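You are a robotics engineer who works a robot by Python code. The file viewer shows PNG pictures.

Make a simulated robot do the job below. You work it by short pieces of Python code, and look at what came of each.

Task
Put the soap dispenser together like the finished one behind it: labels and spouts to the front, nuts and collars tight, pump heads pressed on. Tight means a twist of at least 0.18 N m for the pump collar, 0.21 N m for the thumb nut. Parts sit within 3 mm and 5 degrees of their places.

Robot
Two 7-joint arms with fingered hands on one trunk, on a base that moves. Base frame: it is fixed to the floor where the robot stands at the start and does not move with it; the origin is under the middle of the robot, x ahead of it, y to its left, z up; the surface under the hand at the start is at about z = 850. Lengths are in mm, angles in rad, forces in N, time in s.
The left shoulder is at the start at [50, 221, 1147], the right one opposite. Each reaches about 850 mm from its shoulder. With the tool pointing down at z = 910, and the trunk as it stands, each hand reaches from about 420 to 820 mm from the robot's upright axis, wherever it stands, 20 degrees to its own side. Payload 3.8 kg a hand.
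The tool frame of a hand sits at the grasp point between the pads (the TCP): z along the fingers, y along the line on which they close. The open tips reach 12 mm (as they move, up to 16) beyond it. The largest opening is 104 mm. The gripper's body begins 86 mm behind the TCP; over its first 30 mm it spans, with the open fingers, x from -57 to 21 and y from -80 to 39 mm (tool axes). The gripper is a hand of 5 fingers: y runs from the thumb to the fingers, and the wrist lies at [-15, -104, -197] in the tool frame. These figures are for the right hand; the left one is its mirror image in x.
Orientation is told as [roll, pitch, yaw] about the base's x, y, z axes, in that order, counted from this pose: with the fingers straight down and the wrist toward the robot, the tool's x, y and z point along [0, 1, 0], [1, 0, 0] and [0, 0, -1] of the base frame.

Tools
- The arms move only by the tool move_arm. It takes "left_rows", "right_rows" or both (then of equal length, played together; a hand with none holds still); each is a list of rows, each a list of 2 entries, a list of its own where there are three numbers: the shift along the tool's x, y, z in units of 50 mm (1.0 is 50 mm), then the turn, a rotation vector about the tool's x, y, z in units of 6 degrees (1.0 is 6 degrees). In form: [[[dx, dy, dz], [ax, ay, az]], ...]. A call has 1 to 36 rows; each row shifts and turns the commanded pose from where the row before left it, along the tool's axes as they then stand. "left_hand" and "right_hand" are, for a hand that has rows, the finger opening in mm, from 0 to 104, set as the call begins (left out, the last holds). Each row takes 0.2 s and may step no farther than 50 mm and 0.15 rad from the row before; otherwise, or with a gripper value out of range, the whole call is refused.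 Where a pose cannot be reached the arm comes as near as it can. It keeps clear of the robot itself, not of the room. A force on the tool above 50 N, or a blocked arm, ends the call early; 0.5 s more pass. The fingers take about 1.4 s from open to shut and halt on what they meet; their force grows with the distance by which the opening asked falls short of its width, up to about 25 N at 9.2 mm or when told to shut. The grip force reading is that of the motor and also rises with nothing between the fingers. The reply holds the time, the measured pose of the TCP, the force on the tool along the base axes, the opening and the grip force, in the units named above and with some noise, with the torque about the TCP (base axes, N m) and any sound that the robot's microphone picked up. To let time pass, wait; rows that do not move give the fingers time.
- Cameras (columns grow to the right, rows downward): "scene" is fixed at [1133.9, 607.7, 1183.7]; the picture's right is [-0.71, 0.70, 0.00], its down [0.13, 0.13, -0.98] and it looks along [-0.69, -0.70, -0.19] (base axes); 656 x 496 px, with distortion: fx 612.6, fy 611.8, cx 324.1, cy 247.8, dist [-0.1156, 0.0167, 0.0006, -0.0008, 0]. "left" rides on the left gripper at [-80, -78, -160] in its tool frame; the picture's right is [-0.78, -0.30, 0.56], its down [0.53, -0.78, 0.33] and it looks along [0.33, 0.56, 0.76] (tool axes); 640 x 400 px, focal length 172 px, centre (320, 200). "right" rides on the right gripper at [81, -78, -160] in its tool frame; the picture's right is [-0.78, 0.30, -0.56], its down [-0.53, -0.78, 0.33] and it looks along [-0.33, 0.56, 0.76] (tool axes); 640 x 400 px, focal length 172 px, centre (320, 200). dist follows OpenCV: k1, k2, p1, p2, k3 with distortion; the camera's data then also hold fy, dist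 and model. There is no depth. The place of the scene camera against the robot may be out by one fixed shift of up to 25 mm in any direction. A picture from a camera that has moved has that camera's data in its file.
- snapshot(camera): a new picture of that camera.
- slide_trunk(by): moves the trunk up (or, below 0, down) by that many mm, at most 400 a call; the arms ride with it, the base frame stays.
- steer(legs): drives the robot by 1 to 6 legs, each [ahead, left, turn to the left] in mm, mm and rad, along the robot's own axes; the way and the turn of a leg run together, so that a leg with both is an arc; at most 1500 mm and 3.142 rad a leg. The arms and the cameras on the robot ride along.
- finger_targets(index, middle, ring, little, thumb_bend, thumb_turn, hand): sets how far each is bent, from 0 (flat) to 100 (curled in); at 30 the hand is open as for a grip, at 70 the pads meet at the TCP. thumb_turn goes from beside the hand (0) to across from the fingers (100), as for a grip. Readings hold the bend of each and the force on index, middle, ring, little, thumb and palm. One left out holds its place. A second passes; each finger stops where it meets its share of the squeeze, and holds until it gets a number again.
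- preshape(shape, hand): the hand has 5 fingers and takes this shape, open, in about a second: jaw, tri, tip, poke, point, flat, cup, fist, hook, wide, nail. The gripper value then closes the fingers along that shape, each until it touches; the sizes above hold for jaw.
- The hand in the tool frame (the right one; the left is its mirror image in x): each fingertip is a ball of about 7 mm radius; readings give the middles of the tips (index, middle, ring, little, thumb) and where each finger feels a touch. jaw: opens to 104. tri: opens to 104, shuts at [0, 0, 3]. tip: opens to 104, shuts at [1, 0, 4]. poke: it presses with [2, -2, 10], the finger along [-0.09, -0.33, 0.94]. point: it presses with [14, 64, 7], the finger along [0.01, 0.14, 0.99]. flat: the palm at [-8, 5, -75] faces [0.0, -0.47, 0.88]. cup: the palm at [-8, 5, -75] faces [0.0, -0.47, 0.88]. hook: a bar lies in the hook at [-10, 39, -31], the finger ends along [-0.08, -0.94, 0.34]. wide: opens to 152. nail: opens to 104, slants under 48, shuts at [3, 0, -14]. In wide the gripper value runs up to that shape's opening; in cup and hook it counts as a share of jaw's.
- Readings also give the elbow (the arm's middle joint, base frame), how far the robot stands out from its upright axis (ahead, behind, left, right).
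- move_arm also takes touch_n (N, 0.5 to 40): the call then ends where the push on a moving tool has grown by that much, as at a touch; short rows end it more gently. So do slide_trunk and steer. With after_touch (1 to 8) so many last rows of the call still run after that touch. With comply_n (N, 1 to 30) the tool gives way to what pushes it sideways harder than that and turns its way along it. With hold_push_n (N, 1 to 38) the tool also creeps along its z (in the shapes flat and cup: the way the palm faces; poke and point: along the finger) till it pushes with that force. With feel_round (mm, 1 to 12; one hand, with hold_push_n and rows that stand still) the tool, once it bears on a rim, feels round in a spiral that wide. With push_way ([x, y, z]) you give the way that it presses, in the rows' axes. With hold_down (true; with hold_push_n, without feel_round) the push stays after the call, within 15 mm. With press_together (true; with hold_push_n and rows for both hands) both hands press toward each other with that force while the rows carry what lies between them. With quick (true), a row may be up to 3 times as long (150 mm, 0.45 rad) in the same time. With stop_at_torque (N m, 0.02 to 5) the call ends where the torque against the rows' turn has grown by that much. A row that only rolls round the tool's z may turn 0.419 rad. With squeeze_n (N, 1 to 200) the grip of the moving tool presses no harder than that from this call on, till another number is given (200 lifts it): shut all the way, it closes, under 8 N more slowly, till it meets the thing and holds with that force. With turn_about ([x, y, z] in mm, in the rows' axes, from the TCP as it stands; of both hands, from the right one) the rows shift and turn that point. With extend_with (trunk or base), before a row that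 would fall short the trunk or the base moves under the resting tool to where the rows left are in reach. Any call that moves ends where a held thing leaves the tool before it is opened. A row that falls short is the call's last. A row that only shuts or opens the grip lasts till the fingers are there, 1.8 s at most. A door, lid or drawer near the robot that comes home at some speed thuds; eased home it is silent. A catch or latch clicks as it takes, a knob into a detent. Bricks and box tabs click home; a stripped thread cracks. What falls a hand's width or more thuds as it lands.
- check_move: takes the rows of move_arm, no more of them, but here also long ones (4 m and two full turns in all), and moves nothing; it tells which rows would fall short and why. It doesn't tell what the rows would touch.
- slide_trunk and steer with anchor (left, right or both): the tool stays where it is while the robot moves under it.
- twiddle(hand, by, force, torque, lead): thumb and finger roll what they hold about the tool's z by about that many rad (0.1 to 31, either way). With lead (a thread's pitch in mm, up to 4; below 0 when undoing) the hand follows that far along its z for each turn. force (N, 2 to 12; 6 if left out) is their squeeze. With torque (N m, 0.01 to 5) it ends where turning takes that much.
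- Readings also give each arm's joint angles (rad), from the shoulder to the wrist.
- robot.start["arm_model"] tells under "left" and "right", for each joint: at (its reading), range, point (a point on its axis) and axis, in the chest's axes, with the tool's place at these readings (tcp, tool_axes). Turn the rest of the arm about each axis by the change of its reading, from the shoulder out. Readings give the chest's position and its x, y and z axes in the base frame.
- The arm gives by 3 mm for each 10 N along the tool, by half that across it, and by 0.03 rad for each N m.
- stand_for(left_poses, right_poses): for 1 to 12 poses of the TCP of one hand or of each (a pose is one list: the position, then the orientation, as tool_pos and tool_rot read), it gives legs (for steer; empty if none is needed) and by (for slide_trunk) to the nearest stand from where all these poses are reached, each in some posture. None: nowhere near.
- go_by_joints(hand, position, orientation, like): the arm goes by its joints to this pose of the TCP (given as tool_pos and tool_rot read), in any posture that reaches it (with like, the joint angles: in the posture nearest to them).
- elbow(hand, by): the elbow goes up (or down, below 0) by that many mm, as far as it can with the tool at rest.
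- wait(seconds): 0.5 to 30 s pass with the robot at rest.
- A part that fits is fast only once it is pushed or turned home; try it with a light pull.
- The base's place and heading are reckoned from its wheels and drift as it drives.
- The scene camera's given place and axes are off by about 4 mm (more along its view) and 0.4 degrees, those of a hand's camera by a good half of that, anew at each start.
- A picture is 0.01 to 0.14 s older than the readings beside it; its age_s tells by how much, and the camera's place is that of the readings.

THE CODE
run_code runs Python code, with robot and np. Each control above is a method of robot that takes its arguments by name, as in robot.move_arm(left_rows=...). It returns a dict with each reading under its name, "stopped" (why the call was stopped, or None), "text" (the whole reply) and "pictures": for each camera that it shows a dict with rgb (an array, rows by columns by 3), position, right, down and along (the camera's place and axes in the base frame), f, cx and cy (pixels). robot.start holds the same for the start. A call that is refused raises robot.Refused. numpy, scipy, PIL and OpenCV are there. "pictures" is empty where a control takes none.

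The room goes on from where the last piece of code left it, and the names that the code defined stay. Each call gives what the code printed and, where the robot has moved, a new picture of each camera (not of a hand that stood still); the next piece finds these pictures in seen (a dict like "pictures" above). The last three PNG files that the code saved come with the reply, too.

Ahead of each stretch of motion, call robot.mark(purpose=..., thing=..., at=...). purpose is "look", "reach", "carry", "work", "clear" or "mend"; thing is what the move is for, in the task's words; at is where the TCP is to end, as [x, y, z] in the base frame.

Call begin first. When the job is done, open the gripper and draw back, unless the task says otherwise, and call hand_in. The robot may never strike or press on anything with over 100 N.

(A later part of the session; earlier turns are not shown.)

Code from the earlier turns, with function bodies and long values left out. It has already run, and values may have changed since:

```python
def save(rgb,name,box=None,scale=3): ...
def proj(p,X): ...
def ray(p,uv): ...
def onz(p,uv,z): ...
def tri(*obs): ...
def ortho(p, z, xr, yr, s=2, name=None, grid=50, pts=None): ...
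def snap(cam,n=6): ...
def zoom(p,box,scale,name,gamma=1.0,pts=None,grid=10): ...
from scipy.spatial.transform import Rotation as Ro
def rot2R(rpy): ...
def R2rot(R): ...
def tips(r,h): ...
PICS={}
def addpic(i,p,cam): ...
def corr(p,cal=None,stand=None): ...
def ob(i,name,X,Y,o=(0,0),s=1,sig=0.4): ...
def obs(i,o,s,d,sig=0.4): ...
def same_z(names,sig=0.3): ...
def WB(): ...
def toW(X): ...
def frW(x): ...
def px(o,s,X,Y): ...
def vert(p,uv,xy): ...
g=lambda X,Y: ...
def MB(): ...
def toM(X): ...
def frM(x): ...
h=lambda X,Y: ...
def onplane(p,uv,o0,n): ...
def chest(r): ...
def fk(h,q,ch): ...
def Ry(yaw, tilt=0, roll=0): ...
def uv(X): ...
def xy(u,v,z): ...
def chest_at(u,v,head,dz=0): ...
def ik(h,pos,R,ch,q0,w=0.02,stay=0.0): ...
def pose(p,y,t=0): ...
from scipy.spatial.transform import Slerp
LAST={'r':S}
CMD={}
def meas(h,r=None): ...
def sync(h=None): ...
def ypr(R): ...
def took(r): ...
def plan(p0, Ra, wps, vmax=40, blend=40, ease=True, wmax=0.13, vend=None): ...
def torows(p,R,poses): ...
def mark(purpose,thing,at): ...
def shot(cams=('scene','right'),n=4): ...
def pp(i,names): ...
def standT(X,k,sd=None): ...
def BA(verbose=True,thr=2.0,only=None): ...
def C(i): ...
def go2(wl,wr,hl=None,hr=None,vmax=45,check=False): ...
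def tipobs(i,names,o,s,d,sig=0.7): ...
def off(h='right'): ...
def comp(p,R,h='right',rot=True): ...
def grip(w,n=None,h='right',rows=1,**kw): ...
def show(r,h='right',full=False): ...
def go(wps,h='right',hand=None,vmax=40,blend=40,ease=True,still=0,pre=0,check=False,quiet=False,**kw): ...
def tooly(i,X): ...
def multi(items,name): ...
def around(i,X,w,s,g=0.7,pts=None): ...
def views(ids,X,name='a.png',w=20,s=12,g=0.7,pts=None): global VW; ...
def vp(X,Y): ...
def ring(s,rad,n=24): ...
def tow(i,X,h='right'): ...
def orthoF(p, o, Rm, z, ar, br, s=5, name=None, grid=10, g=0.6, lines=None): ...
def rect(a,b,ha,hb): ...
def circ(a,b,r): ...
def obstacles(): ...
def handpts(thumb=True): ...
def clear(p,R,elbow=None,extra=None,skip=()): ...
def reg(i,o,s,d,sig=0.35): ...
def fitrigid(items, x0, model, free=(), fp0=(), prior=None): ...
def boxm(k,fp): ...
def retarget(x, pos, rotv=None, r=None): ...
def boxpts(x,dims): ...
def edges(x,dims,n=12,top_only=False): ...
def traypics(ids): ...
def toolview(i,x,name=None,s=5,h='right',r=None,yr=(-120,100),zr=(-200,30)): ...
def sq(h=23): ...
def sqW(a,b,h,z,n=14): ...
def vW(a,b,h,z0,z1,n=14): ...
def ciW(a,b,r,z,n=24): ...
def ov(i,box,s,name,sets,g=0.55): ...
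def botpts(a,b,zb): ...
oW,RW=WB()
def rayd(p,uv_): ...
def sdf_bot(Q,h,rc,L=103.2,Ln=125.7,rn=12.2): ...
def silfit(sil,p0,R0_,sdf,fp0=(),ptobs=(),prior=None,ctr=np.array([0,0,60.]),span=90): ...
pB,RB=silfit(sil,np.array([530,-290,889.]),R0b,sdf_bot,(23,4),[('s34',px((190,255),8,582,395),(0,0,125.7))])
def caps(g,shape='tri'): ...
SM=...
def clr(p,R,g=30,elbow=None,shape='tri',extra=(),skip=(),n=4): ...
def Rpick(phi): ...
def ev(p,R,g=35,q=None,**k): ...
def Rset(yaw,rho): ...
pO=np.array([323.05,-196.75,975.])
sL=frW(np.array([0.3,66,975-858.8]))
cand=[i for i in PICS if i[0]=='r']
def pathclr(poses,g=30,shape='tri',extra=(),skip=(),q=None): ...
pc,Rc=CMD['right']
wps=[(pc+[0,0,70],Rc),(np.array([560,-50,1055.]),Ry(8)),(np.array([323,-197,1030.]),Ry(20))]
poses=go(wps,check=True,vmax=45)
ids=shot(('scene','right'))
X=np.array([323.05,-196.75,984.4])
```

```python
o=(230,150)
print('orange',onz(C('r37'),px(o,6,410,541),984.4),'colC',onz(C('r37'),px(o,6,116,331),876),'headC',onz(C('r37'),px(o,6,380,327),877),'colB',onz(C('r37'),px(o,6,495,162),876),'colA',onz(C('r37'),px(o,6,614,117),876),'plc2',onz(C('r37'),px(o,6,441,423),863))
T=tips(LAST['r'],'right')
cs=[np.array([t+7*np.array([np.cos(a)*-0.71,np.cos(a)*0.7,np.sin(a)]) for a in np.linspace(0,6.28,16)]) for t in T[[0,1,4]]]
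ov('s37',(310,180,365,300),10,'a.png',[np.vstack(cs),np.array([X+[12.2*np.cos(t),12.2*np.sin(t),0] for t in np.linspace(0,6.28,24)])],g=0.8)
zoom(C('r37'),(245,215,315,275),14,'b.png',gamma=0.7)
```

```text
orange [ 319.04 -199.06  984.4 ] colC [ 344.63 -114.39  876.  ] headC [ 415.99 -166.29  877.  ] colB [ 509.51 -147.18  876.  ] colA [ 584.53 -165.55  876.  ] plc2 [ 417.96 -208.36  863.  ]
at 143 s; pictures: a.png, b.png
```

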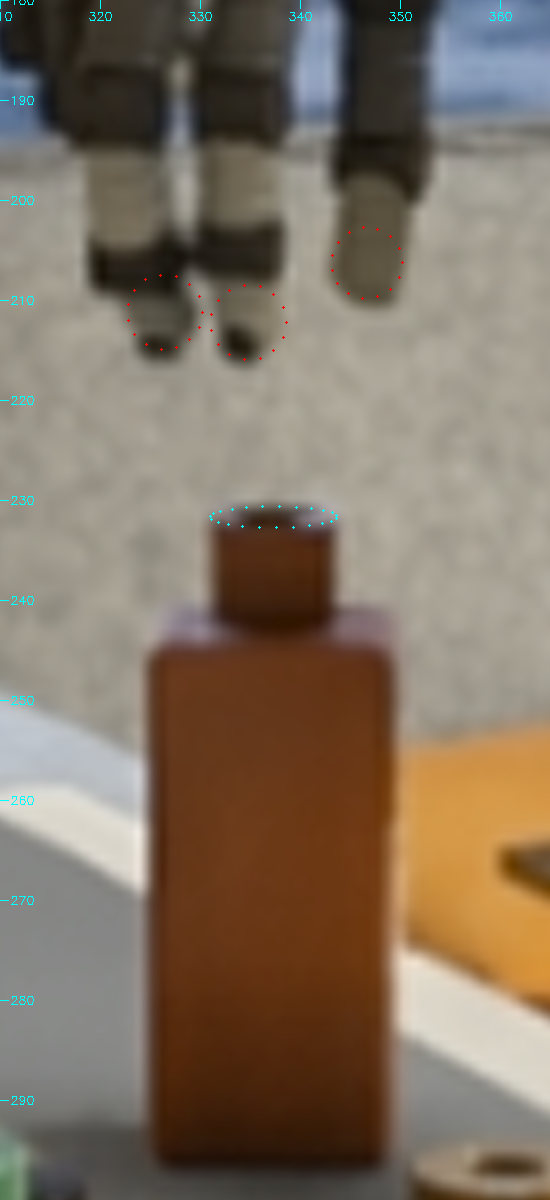

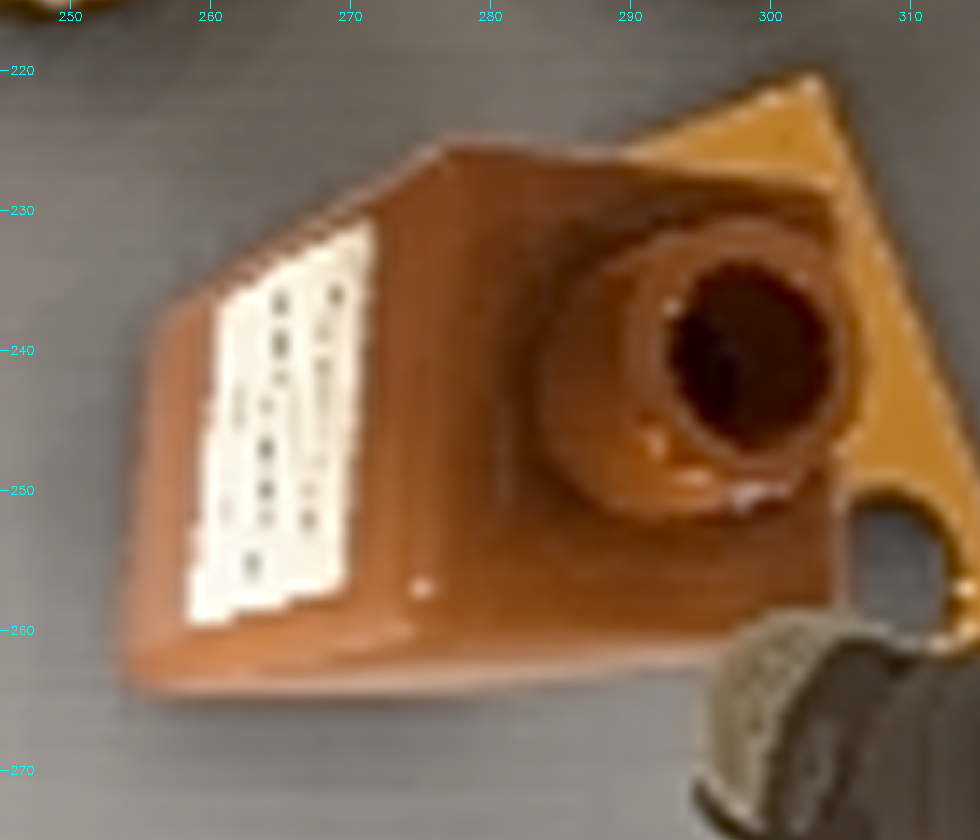

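```python
o=(245,215)
for a_,b_,z in (((372,222),(345,588),947),((218,298),(192,622),895),((455,137),(820,180),960)):
    A_=onz(C('r37'),px(o,14,*a_),z);B_=onz(C('r37'),px(o,14,*b_),z); d=A_-B_; print(np.degrees(np.arctan2(d[1],d[0])),np.linalg.norm(d))
R=Ry(20); nk=np.array([319.4,-199.4,977.5]); tgt=nk+R[:,1]*1.5
pc,Rc=CMD['right']; pm,_=meas('right'); off_=pc-pm
r=go([(tgt+[off_[0]*0.7,off_[1]*0.7,18],R),(tgt+[off_[0]*0.7,off_[1]*0.7,0.5],R)],hand=40,vmax=20)
print(meas('right')[0]-tgt)
```

```text
42.954072338398845 35.56277035236121
43.91637278197498 36.38664988653433
132.76857704404833 41.39729736000857
t=144.1 right pos [ 320.4 -197.9  978.3] yaw/tilt/roll [19.88  0.   -0.06] F [1.2, -0.5, 0.6] T [0.03, 0.0, -0.02] open 39.1 grip 0.0 ff [0.0, 0.1, 0.1, 0.0, 0.1, 0.0] elbow [-73.4, -239.8, 1305.4] stopped=None
    cmd-meas [ 2.6 -1.8 -0.3] [0.05 0.02 0.12] rows 5
[-0.41  0.99  0.8 ]
at 144 s; pictures: scene, right
```

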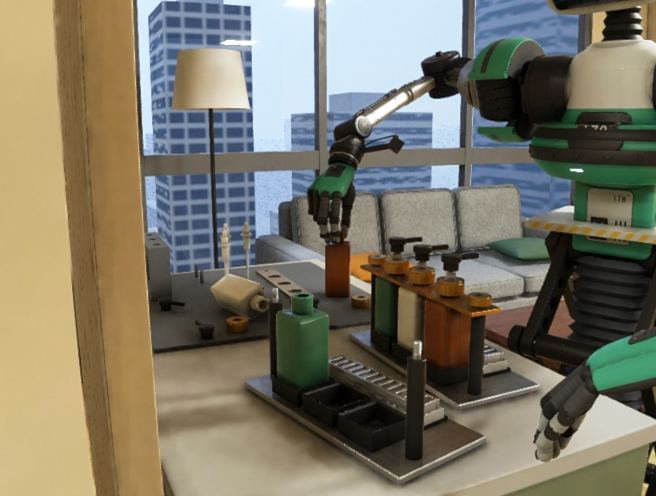

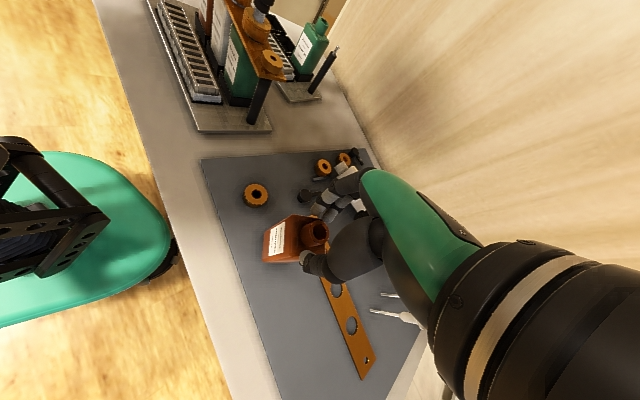

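```python
r=grip(0,14,rows=3)
mark('carry','orange bottle',frW(np.array([0.3,66,978.5-858.8])))
pc,Rc=CMD['right']
r=go([(pc+[0,0,30],Rc)],vmax=18)
ids=shot(('scene','right'));print(ids)
zoom(C(ids[0]),(310,180,365,300),8,'a.png',gamma=0.7)
zoom(C(ids[1]),(250,200,345,280),11,'b.png',gamma=0.7)
```

```text
t=145.8 right pos [ 320.4 -197.9  978. ] yaw/tilt/roll [19.88  0.   -0.06] F [0.5, -0.6, 0.6] T [0.0, -0.01, 0.01] open 16.7 grip 10.2 ff [5.8, 5.0, 0.0, 0.1, 9.8, 0.1] elbow [-73.4, -239.8, 1305.4] stopped=None
    {'right_mean force': [-0.11, 0.16, 0.31], 'right_touch': [[6.3, 11.0, 4.2], [-6.9, 11.6, 4.0], None, None, [0.2, -12.3, 3.0]]}
    tips [[9.8, 14.5, 3.5], [-8.6, 14.6, 4.4], [-24.8, -7.5, -59.8], [-35.3, -6.8, -65.5], [-0.1, -17.1, 2.4]] q [1.269, 2.262, -1.646, 2.316, 1.822, -0.565, -0.506] chest [39.7, 228.3, 1254.2]
t=147.0 right pos [ 319.1 -200.9 1010.9] yaw/tilt/roll [19.88  0.   -0.17] F [0.5, -0.8, -0.2] T [0.04, -0.01, 0.01] open 15.6 grip 14.0 ff [6.3, 5.0, 0.1, 0.2, 12.4, 0.1] elbow [-86.5, -227.9, 1307.0] stopped=None
    cmd-meas [ 3.9  1.2 -2.9] [0.16 0.06 0.12] rows 4
pics ['s38', 'r38']
['s38', 'r38']
at 147 s; pictures: scene, right, a.png, b.png
```

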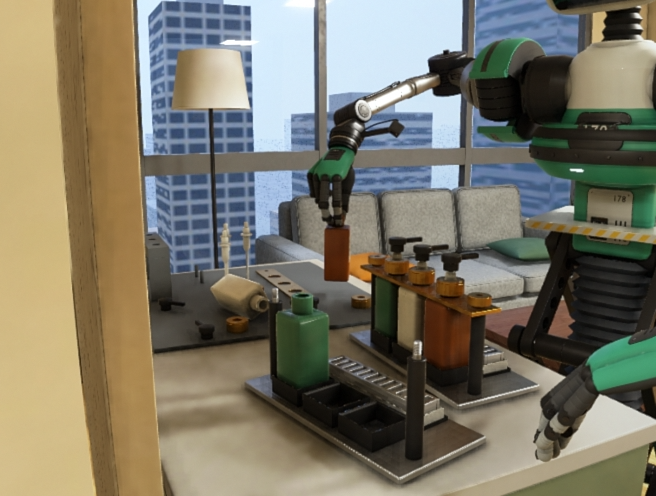

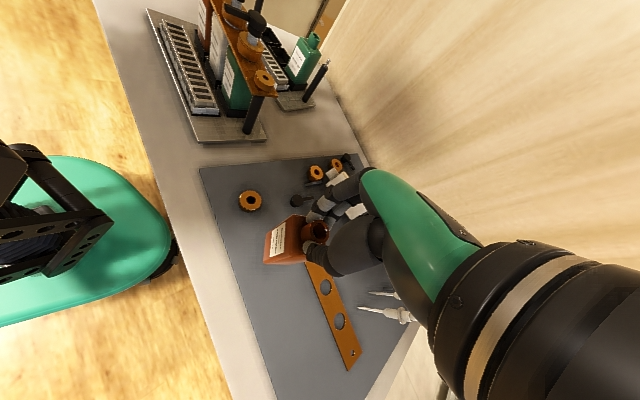

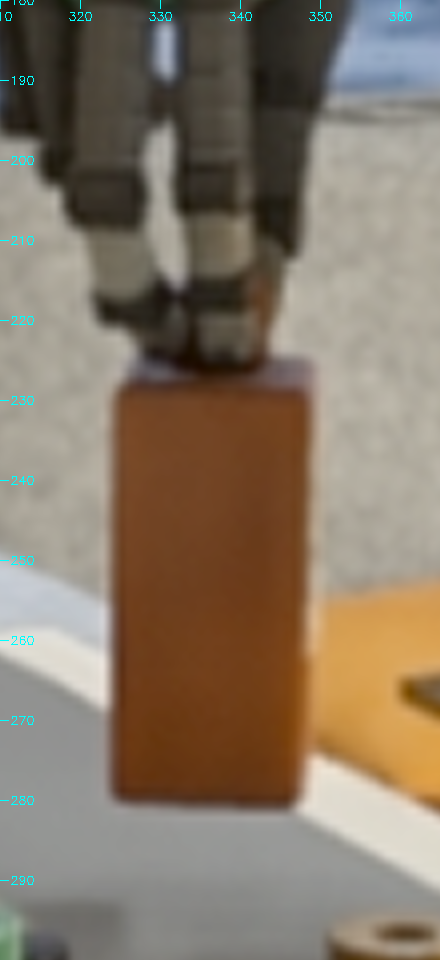

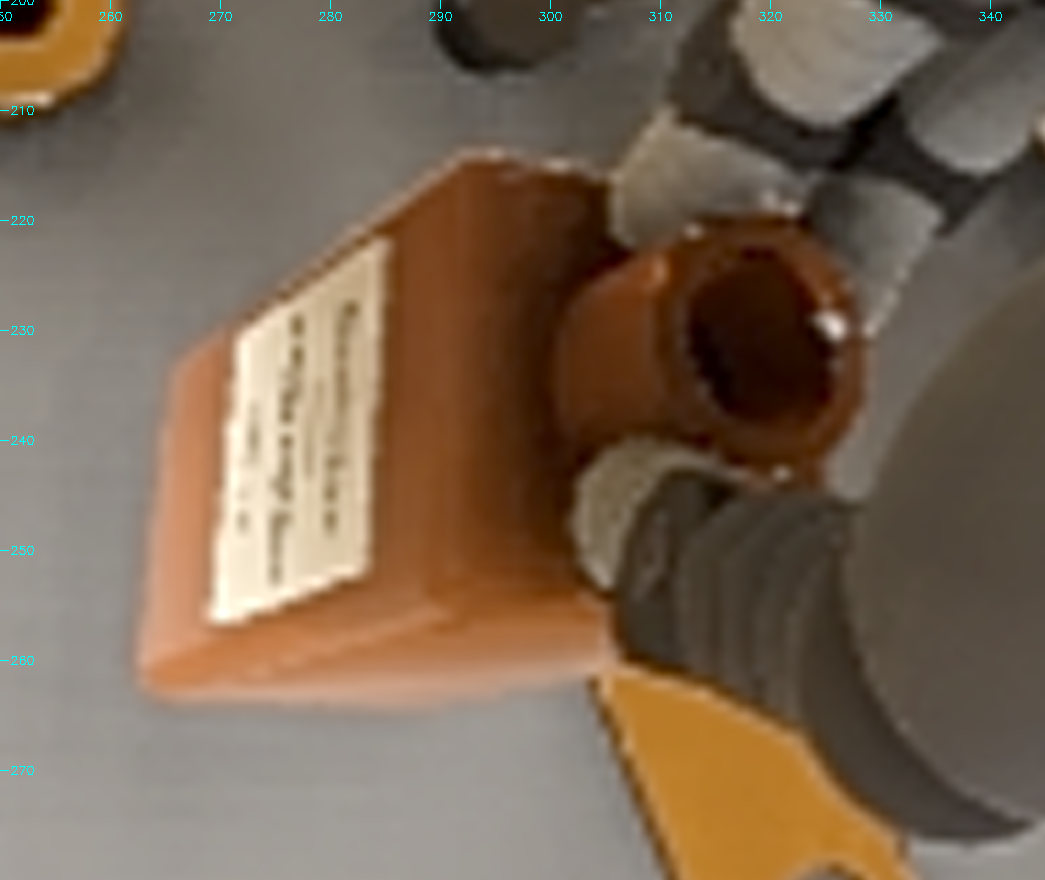

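```python
for k in('orange','orangeN'): SM.pop(k,None)
SM['cr1']=(528,-265,33,923);SM['cr2']=(532,-205,33,923)
pc,Rc=CMD['right']
Rt=Ry(60); hv=frW(np.array([0.3,66,1014-858.8]))+Rt[:,1]*1.0
wps=[(np.array([350,-185,1065.]),Ry(22)),(np.array([545,-95,1075.]),Ry(35)),(np.array([595,150,1060.]),Ry(52)),(hv+[0,0,28],Rt),(hv+[1.5,-0.5,0],Rt)]
poses=go(wps,check=True,vmax=38)
BX=[((0,-1.5,45),(0,-1.5,90),33)]
pathclr(poses,15,extra=BX)
```

```text
20 every row is in reach
margin 0.18 [('post2', 19), ('green', 30), ('mat', 32), ('mplate', 42), ('greenN', 47), ('mcollar', 49), ('colC', 53)]
at 147 s; pictures: scene
```

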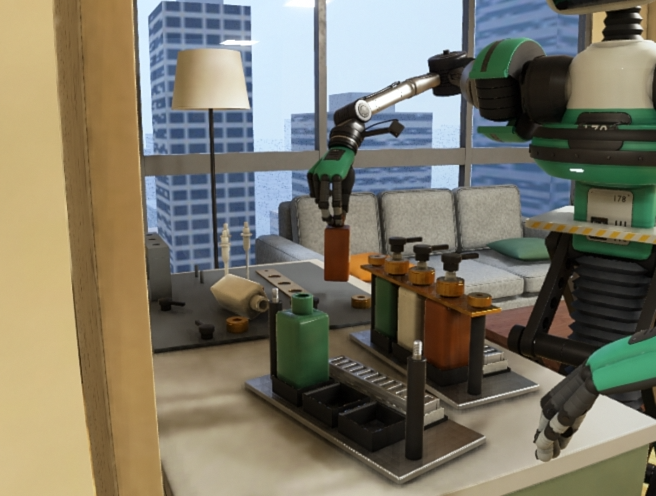

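```python
wps=[(np.array([355,-183,1070.]),Ry(22)),(np.array([545,-90,1105.]),Ry(35)),(np.array([615,140,1110.]),Ry(52)),(hv+[0,0,45],Rt),(hv+[1.5,-0.5,0],Rt)]
poses=go(wps,check=True,vmax=38); pathclr(poses,15,extra=BX)
r=go(wps,vmax=38)
ids=shot(('scene','right','left'));print(ids)
pm,Rm_=meas('right'); bw=toW(pm+Rm_@np.array([0,-1,0])); print(bw)
sets=[sqW(0.3,66,27.7,22.8),botpts(bw[0],bw[1],bw[2]-119.3)]
ov(ids[0],(325,275,425,455),6,'a.png',sets)
ov(ids[1],(235,195,345,285),9,'b.png',sets)
ov(ids[2],(220,30,330,150),8,'c.png',sets)
```

```text
20 every row is in reach
margin 0.18 [('post2', 19), ('mat', 32), ('green', 34), ('greenN', 36), ('colC', 53), ('post1', 53), ('headC', 65)]
t=151.4 right pos [ 694.2  224.  1014.7] yaw/tilt/roll [59.93  0.34  0.34] F [0.4, -0.1, -0.2] T [0.03, 0.01, 0.01] open 15.9 grip 9.2 ff [6.5, 5.8, 0.0, 0.0, 9.9, 0.0] elbow [365.3, -24.0, 1191.9] stopped=None
    cmd-meas [ 2.   0.3 -0.7] [ 0.13 -0.47  0.07] rows 20
pics ['s39', 'r39', 'l39']
['s39', 'r39', 'l39']
[ -0.07  65.15 155.9 ]
at 151 s; pictures: scene, right, a.png, b.png, c.png
```

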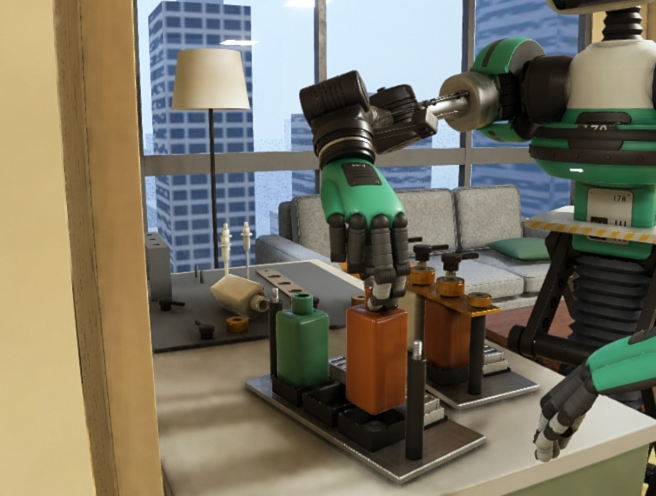

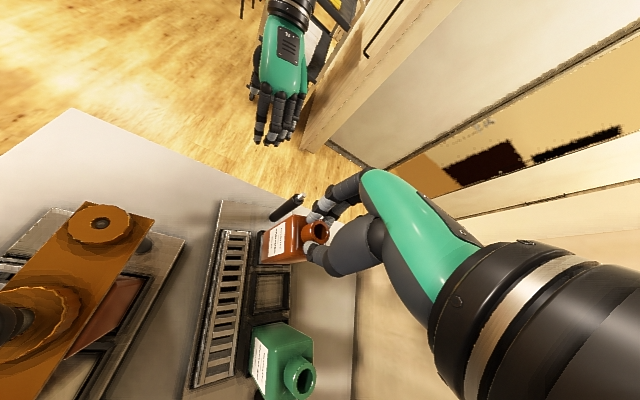

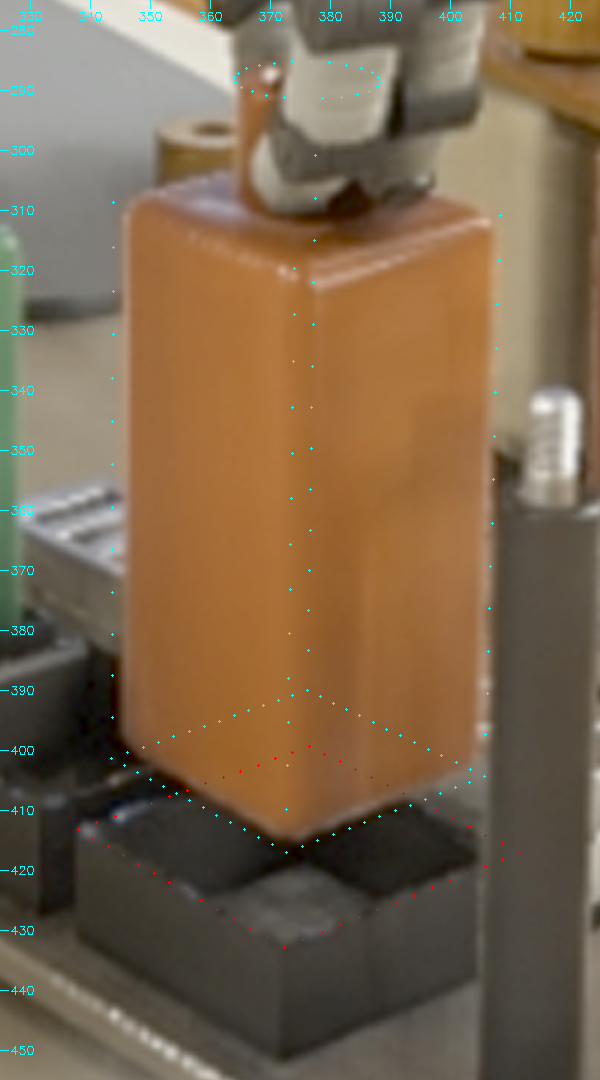

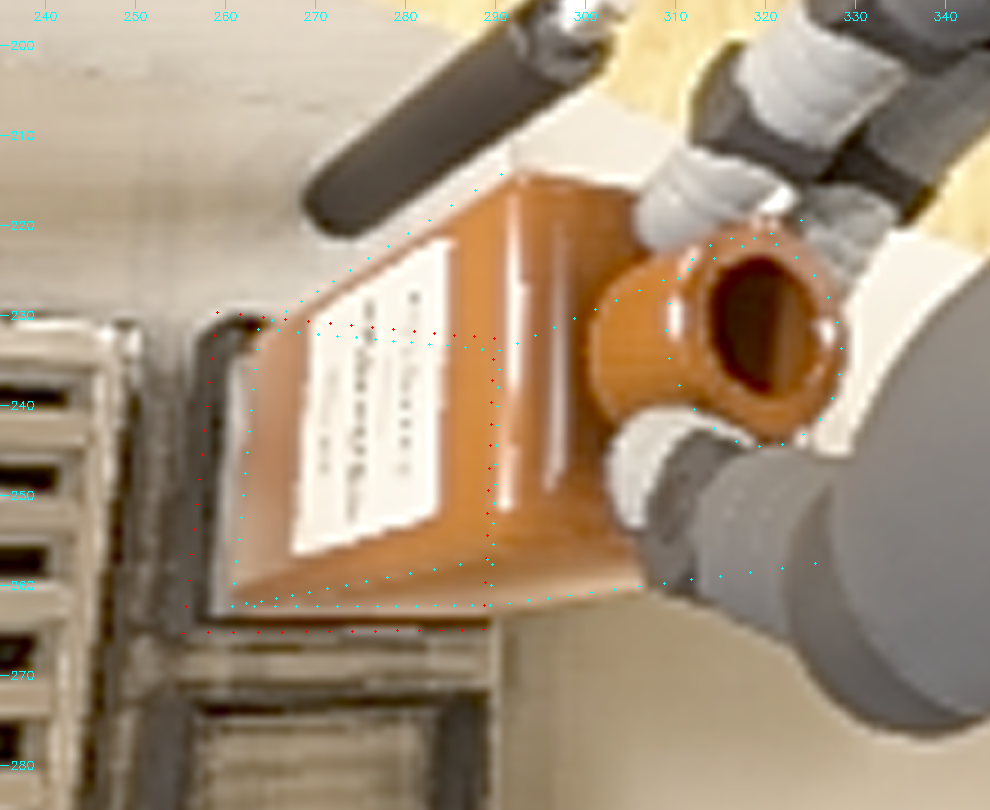

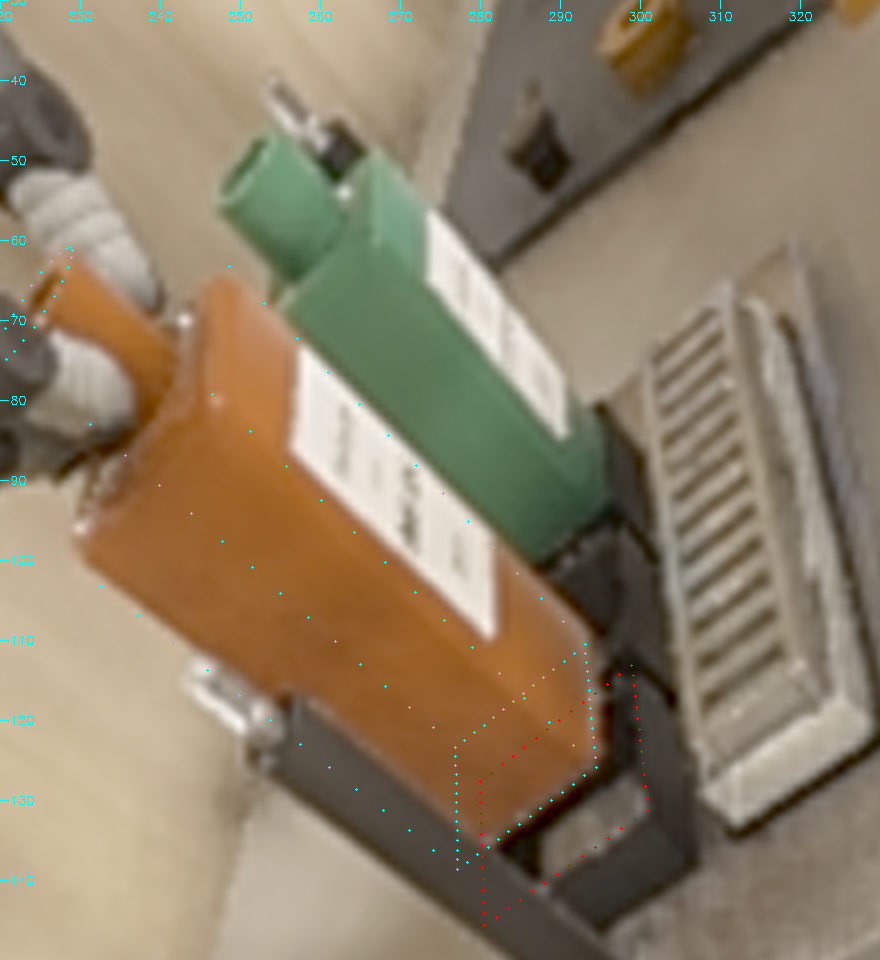

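```python
pc,Rc=CMD['right']; pm0,Rm0=meas('right')
d=RW@np.array([1.4,1.7,0])
r=go([(pc+d+[0,0,-9],Rc)],vmax=6)
pm,Rm_=meas('right'); foot=lambda p,R:p+R[:,2]*119.3
e=RW.T@(foot(pm,Rm_)-foot(pm0,Rm0)); print(e)
if abs(e[0]-1.4)<1.0 and abs(e[1]-1.7)<1.0:
    pc,Rc=CMD['right']
    r=go([(pc+[0,0,-30],Rc)],vmax=4,ease=False,touch_n=3)
ids=shot(('scene','right','left'));print(ids)
sets=[sqW(0.3,66,27.7,22.8),botpts(0.3,66,0)]
ov(ids[0],(325,275,425,455),6,'a.png',sets)
```

```text
t=152.6 right pos [ 695.5  226.7 1006.3] yaw/tilt/roll [59.93  0.23  0.34] F [-0.4, 0.1, -0.6] T [-0.02, -0.02, 0.0] open 15.5 grip 9.9 ff [6.5, 5.6, 0.0, 0.0, 9.6, 0.0] elbow [366.3, -24.0, 1194.2] stopped=None
    cmd-meas [ 2.3 -0.9 -1.3] [ 0.03 -0.41  0.07] rows 4
[ 1.05  3.06 -8.4 ]
pics ['s40', 'r40', 'l40']
['s40', 'r40', 'l40']
at 153 s; pictures: scene, right, a.png
```

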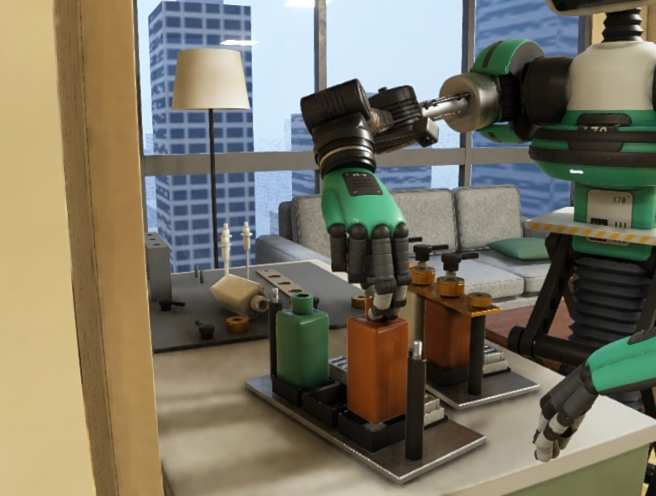

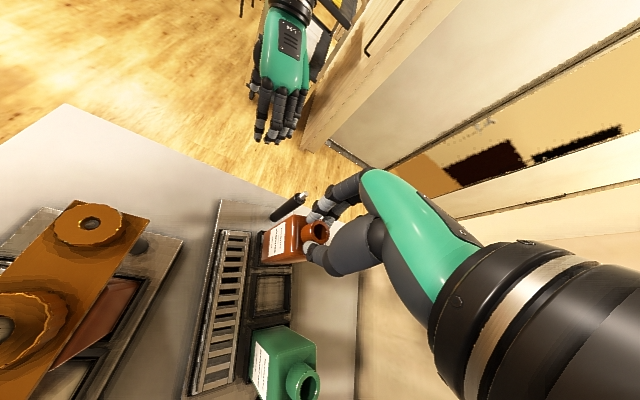

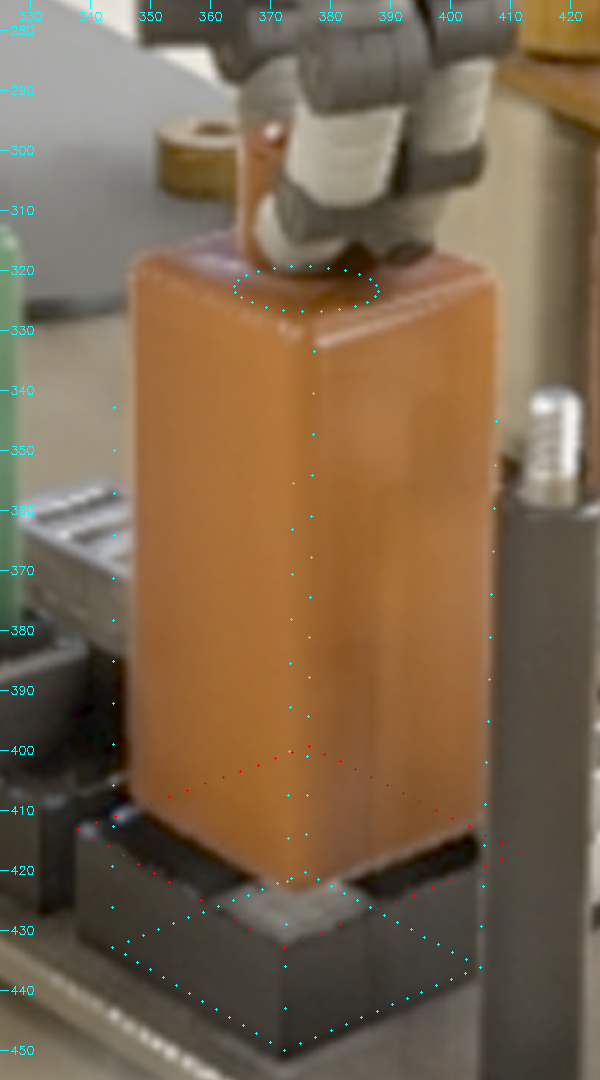

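```python
pc,Rc=CMD['right']
d=RW@np.array([0.8,-1.1,0])
r=go([(pc+d+[0,0,-2],Rc),(pc+d+[0,0,-31],Rc)],vmax=3.5,blend=0.5,ease=False,touch_n=3)
ids=shot(('scene','right','left'));print(ids)
sets=[sqW(0.3,66,27.7,22.8),botpts(0.3,66,0)]
ov(ids[0],(325,275,425,455),6,'a.png',sets)
```

```text
t=155.1 right pos [694.1 225.7 978.4] yaw/tilt/roll [59.93  0.23  0.34] F [0.0, -0.4, 0.0] T [0.0, 0.02, 0.03] open 15.6 grip 11.8 ff [7.2, 5.6, 0.1, 0.0, 11.4, 0.0] elbow [364.1, -21.7, 1181.0] stopped=stopped in row 9 (right hand): the force on the tool changed by as much as was asked; the commanded pose now lies on the row's line, as far along as the tool got
    cmd-meas [ 4.3 -1.1  0. ] [ 0.03 -0.41  0.07] rows 9
pics ['s41', 'r41', 'l41']
['s41', 'r41', 'l41']
at 155 s; pictures: scene, right, a.png
```

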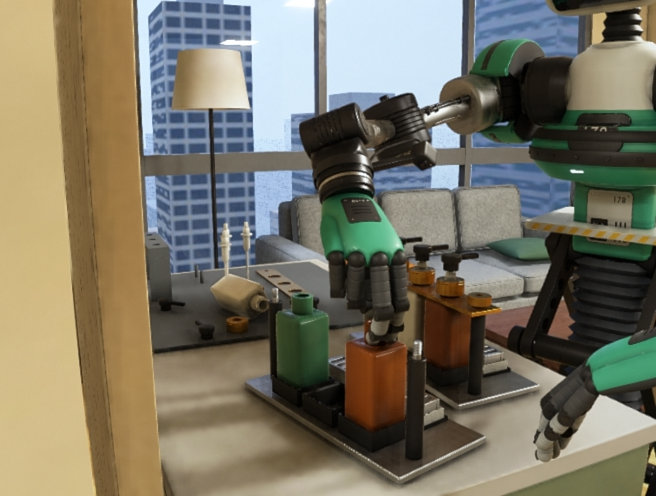

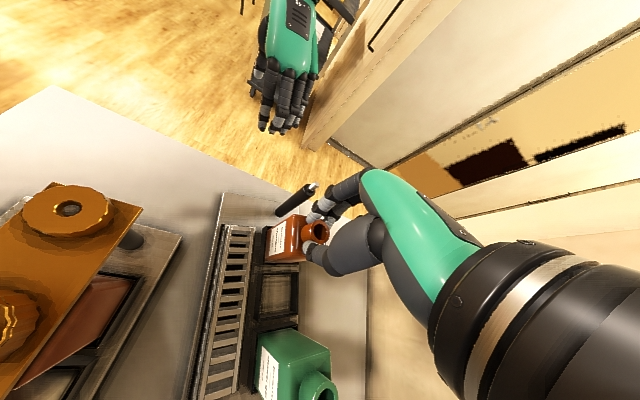

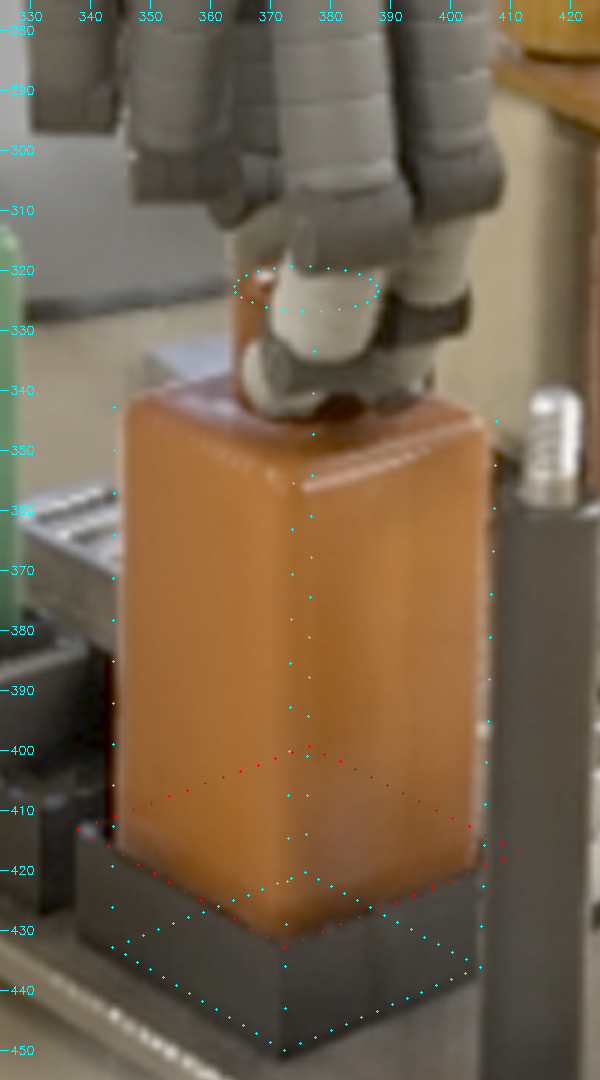

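```python
o_=frW(np.array([0.3,66,0]));SM['orange']=(o_[0],o_[1],31,963);SM['orangeN']=(o_[0],o_[1],13,986)
pc,Rc=CMD['right']
Rp=Rpick(25); up=-Rpick(0)[:,2]
pP=pB+RB[:,2]*67-Rp[:,2]*3.5+up*5
hov=pP+up*45+RB[:,2]*12
wps=[(pc+[0,0,55],Rc),(np.array([600,0,1060.]),Ry(20,12)),(hov+[20,20,50],Rp),(hov,Rp)]
poses=go(wps,check=True,vmax=45); pathclr(poses,37,skip=('cr1','cr2'))
print(pP,hov,clr(pP,Rp,37,skip=('cr1','cr2')))
# carry
ch=chest(LAST['r']); q0=np.array(LAST['r']['right_joint angles'])
qp,_=ev(pP,Rp)
for yaw in(-20,-10,0):
  for xy_ in[(617,-65),(600,-50)]:
    Rs=Rset(yaw,65); ps=np.array([*xy_,921.])
    P2=[(pP+[0,0,60],Rp),(ps+[0,0,60],Rs),(ps,Rs)]
    poses=plan(pP,Rp,P2) if False else None
    sl=Slerp([0,1],Ro.from_matrix([Rp,Rs]))
    poses=[(pP+[0,0,70]+(ps-pP-[0,0,10])*t,sl(t).as_matrix()) for t in np.linspace(0,1,14)]+[(ps,Rs)]
    print(yaw,xy_,np.degrees(Ro.from_matrix(Rp.T@Rs).magnitude())); pathclr(poses,30,skip=('cr1','cr2'),q=qp)
```

```text
15 every row is in reach
margin 0.52 [('post2', 10), ('orangeN', 15), ('orange', 22), ('colA', 32), ('mat', 43), ('headA', 45), ('greenN', 48)]
[ 535.3  -221.01  897.46] [ 559.97 -211.05  935.68] [('mat', 5), ('colA', 13), ('nutA', 34), ('headA', 38)]
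-20 (617, -65) 99.13138102142251
margin 0.53 [('colA', 26), ('headA', 29), ('mat', 35), ('colB', 51), ('nutA', 64), ('headC', 70), ('colC', 80)]
-20 (600, -50) 99.13138102142251
margin 0.53 [('colA', 27), ('mat', 35), ('colB', 43), ('headA', 46), ('nutA', 69), ('headC', 69), ('colC', 77)]
-10 (617, -65) 95.67723751511811
margin 0.53 [('headA', 25), ('colA', 29), ('mat', 35), ('colB', 55), ('nutA', 64), ('pump1', 72), ('headC', 75)]
-10 (600, -50) 95.67723751511811
margin 0.53 [('colA', 27), ('mat', 35), ('headA', 36), ('colB', 51), ('nutA', 64), ('headC', 72), ('post1', 76)]
0 (617, -65) 92.93624710605067
margin 0.53 [('headA', 25), ('colA', 33), ('mat', 35), ('pump1', 58), ('colB', 65), ('nutA', 69), ('post1', 80)]
0 (600, -50) 92.93624710605067
margin 0.53 [('headA', 30), ('colA', 31), ('mat', 35), ('colB', 55), ('nutA', 66), ('pump1', 68), ('post1', 72)]
at 155 s; pictures: scene
```

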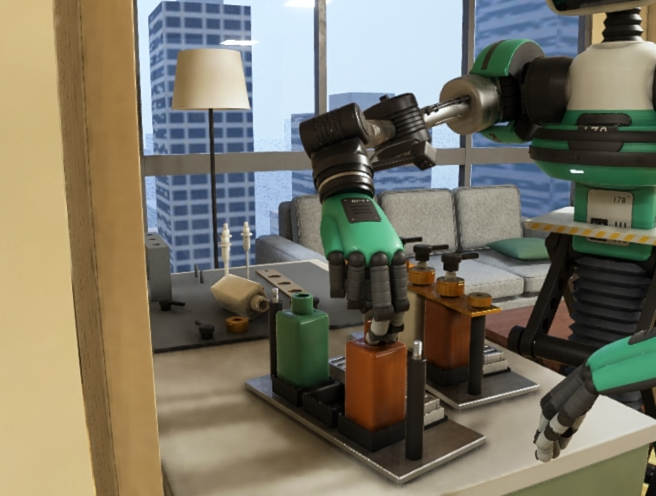

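```python
mark('clear','orange bottle',pc+[0,0,40])
r=go([(pc+[-1,0.5,40],Rc)],hand=34,pre=2,vmax=25)
mark('mend','cream bottle',pP)
wps=[(np.array([675,185,1050.]),Ry(52,2)),(np.array([600,0,1060.]),Ry(20,12)),(hov+[20,20,50],Rp),(hov,Rp)]
r=go(wps,hand=60,vmax=45)
ids=shot(('scene','right'));print(ids)
def botw(p,R):
    h=22.6;L=[]
    for sx in(-h,h):
        for sy in(-h,h): L+=[p+R@[sx,sy,z] for z in np.linspace(0,103,20)]
    for z in(0,103):
        for t in np.linspace(-h,h,10): L+=[p+R@[t,h,z],p+R@[t,-h,z],p+R@[h,t,z],p+R@[-h,t,z]]
    L+=[p+R@[12.2*np.cos(t),12.2*np.sin(t),125.7] for t in np.linspace(0,6.28,20)]
    return np.array(L)
ov(ids[1],(220,150,400,330),5,'a.png',[botw(pB,RB)],g=0.8)
ov(ids[0],(190,220,300,340),8,'b.png',[botw(pB,RB)],g=0.7)
```

```text
t=157.8 right pos [ 694.6  225.9 1018.3] yaw/tilt/roll [59.93  0.23  0.34] F [0.1, 0.1, -0.3] T [-0.06, 0.01, 0.01] open 32.6 grip 0.1 ff [0.0, 0.0, 0.0, 0.1, 0.1, 0.1] elbow [366.9, -26.5, 1196.5] stopped=None
    cmd-meas [ 2.8 -0.8  0.1] [ 0.03 -0.41  0.07] rows 6
t=161.0 right pos [ 555.4 -210.3  937.9] yaw/tilt/roll [ -4.07  32.09 -24.52] F [0.1, -0.5, -0.9] T [-0.03, 0.01, 0.0] open 61.1 grip 0.0 ff [0.0, 0.0, 0.1, 0.1, 0.0, 0.2] elbow [256.5, -223.9, 1205.3] stopped=None
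    cmd-meas [ 4.6 -0.7 -2.2] [ 0.02 -0.02  0.17] rows 14
pics ['s42', 'r42']
['s42', 'r42']
at 161 s; pictures: scene, right, a.png, b.png
```

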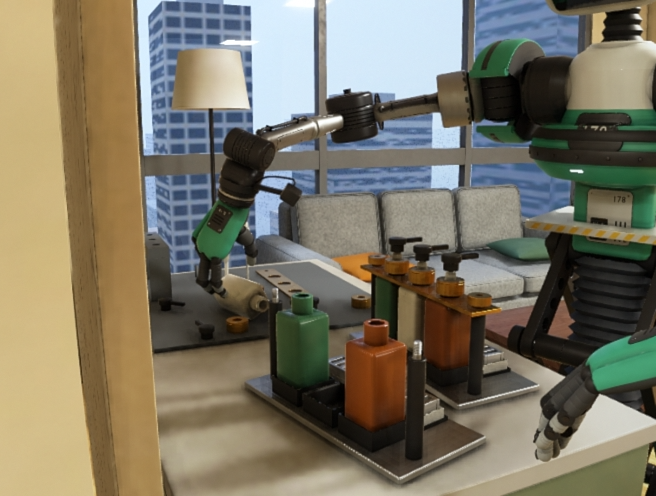

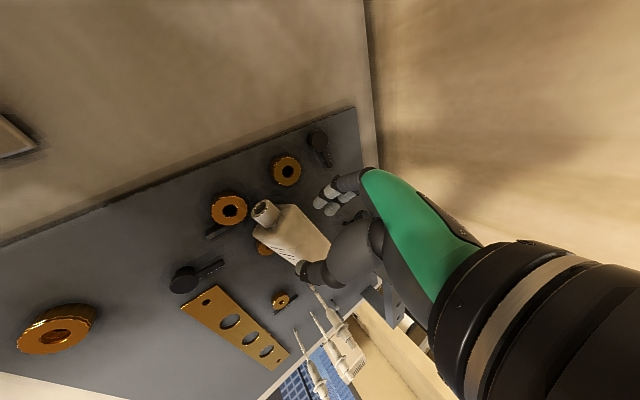

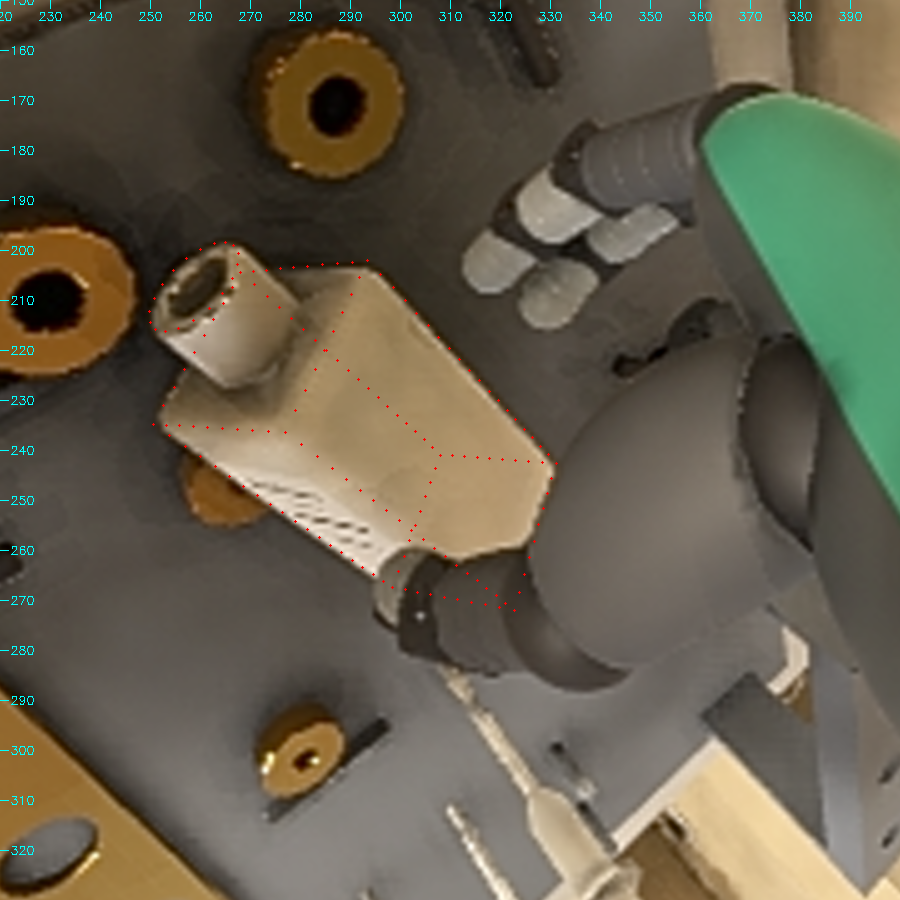

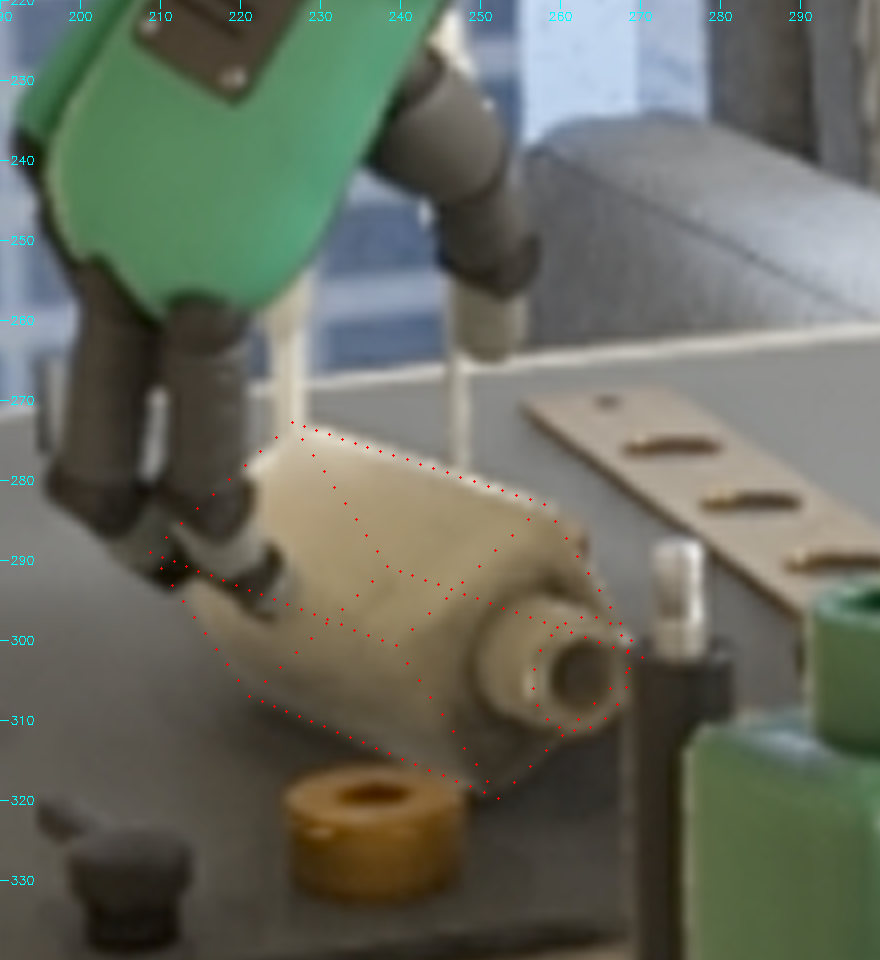

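```python
pc,Rc=CMD['right']; pm,_=meas('right'); off_=pc-pm
r=go([(pP+off_*[0.8,0.8,0.6]+Rp[:,1]*0.5,Rp)],vmax=16)
pm,Rm_=meas('right'); e=Rp.T@(pm-pP); print(e)
if abs(e[1]-0.5)<2 and abs(e[2])<4 and r['stopped'] is None:
    r=grip(0,16,rows=4)
    pc,Rc=CMD['right']
    r=go([(pc+[6,0,35],Rc)],vmax=18)
ids=shot(('scene','right'));print(ids)
zoom(C(ids[1]),(220,150,400,330),5,'a.png',gamma=0.8)
zoom(C(ids[0]),(190,220,300,340),8,'b.png',gamma=0.7)
```

```text
t=162.3 right pos [ 535.7 -220.6  897.9] yaw/tilt/roll [ -4.07  32.09 -24.52] F [0.2, 0.4, 0.3] T [0.03, 0.03, 0.02] open 61.1 grip 0.0 ff [0.0, 0.0, 0.0, 0.1, 0.0, 0.0] elbow [241.6, -231.9, 1193.9] stopped=None
    cmd-meas [ 3.7 -1.  -2. ] [ 0.02 -0.02  0.17] rows 5
[ 0.16  0.08 -0.7 ]
t=164.2 right pos [ 535.9 -220.5  898.1] yaw/tilt/roll [ -4.07  32.09 -24.52] F [-0.1, -0.2, -0.7] T [-0.01, 0.02, 0.02] open 42.3 grip 15.8 ff [7.5, 7.5, 0.0, 0.1, 15.0, 0.0] elbow [241.6, -231.9, 1193.9] stopped=None
    {'right_mean force': [-0.05, -0.07, -0.14], 'right_touch': [[8.7, 23.8, 4.0], [-8.0, 23.1, 4.2], None, None, [0.1, -25.7, 2.3]]}
    tips [[9.0, 27.8, 4.2], [-8.3, 26.8, 2.7], [-24.9, -7.4, -63.4], [-35.8, -6.7, -68.4], [-0.1, -30.1, 3.8]] q [1.255, 1.042, -1.461, 1.374, 1.061, -1.365, 0.244] chest [40.2, 228.0, 1252.0]
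t=165.5 right pos [ 542.2 -221.1  932.6] yaw/tilt/roll [ -4.07  31.97 -24.52] F [-0.1, 0.1, 0.4] T [-0.04, 0.02, 0.01] open 41.9 grip 16.2 ff [7.5, 7.5, 0.0, 0.1, 14.7, 0.1] elbow [243.9, -233.1, 1205.5] stopped=None
    cmd-meas [ 3.2 -0.5 -1.7] [0.02 0.09 0.17] rows 4
pics ['s43', 'r43']
['s43', 'r43']
at 165 s; pictures: scene, right, a.png, b.png
```

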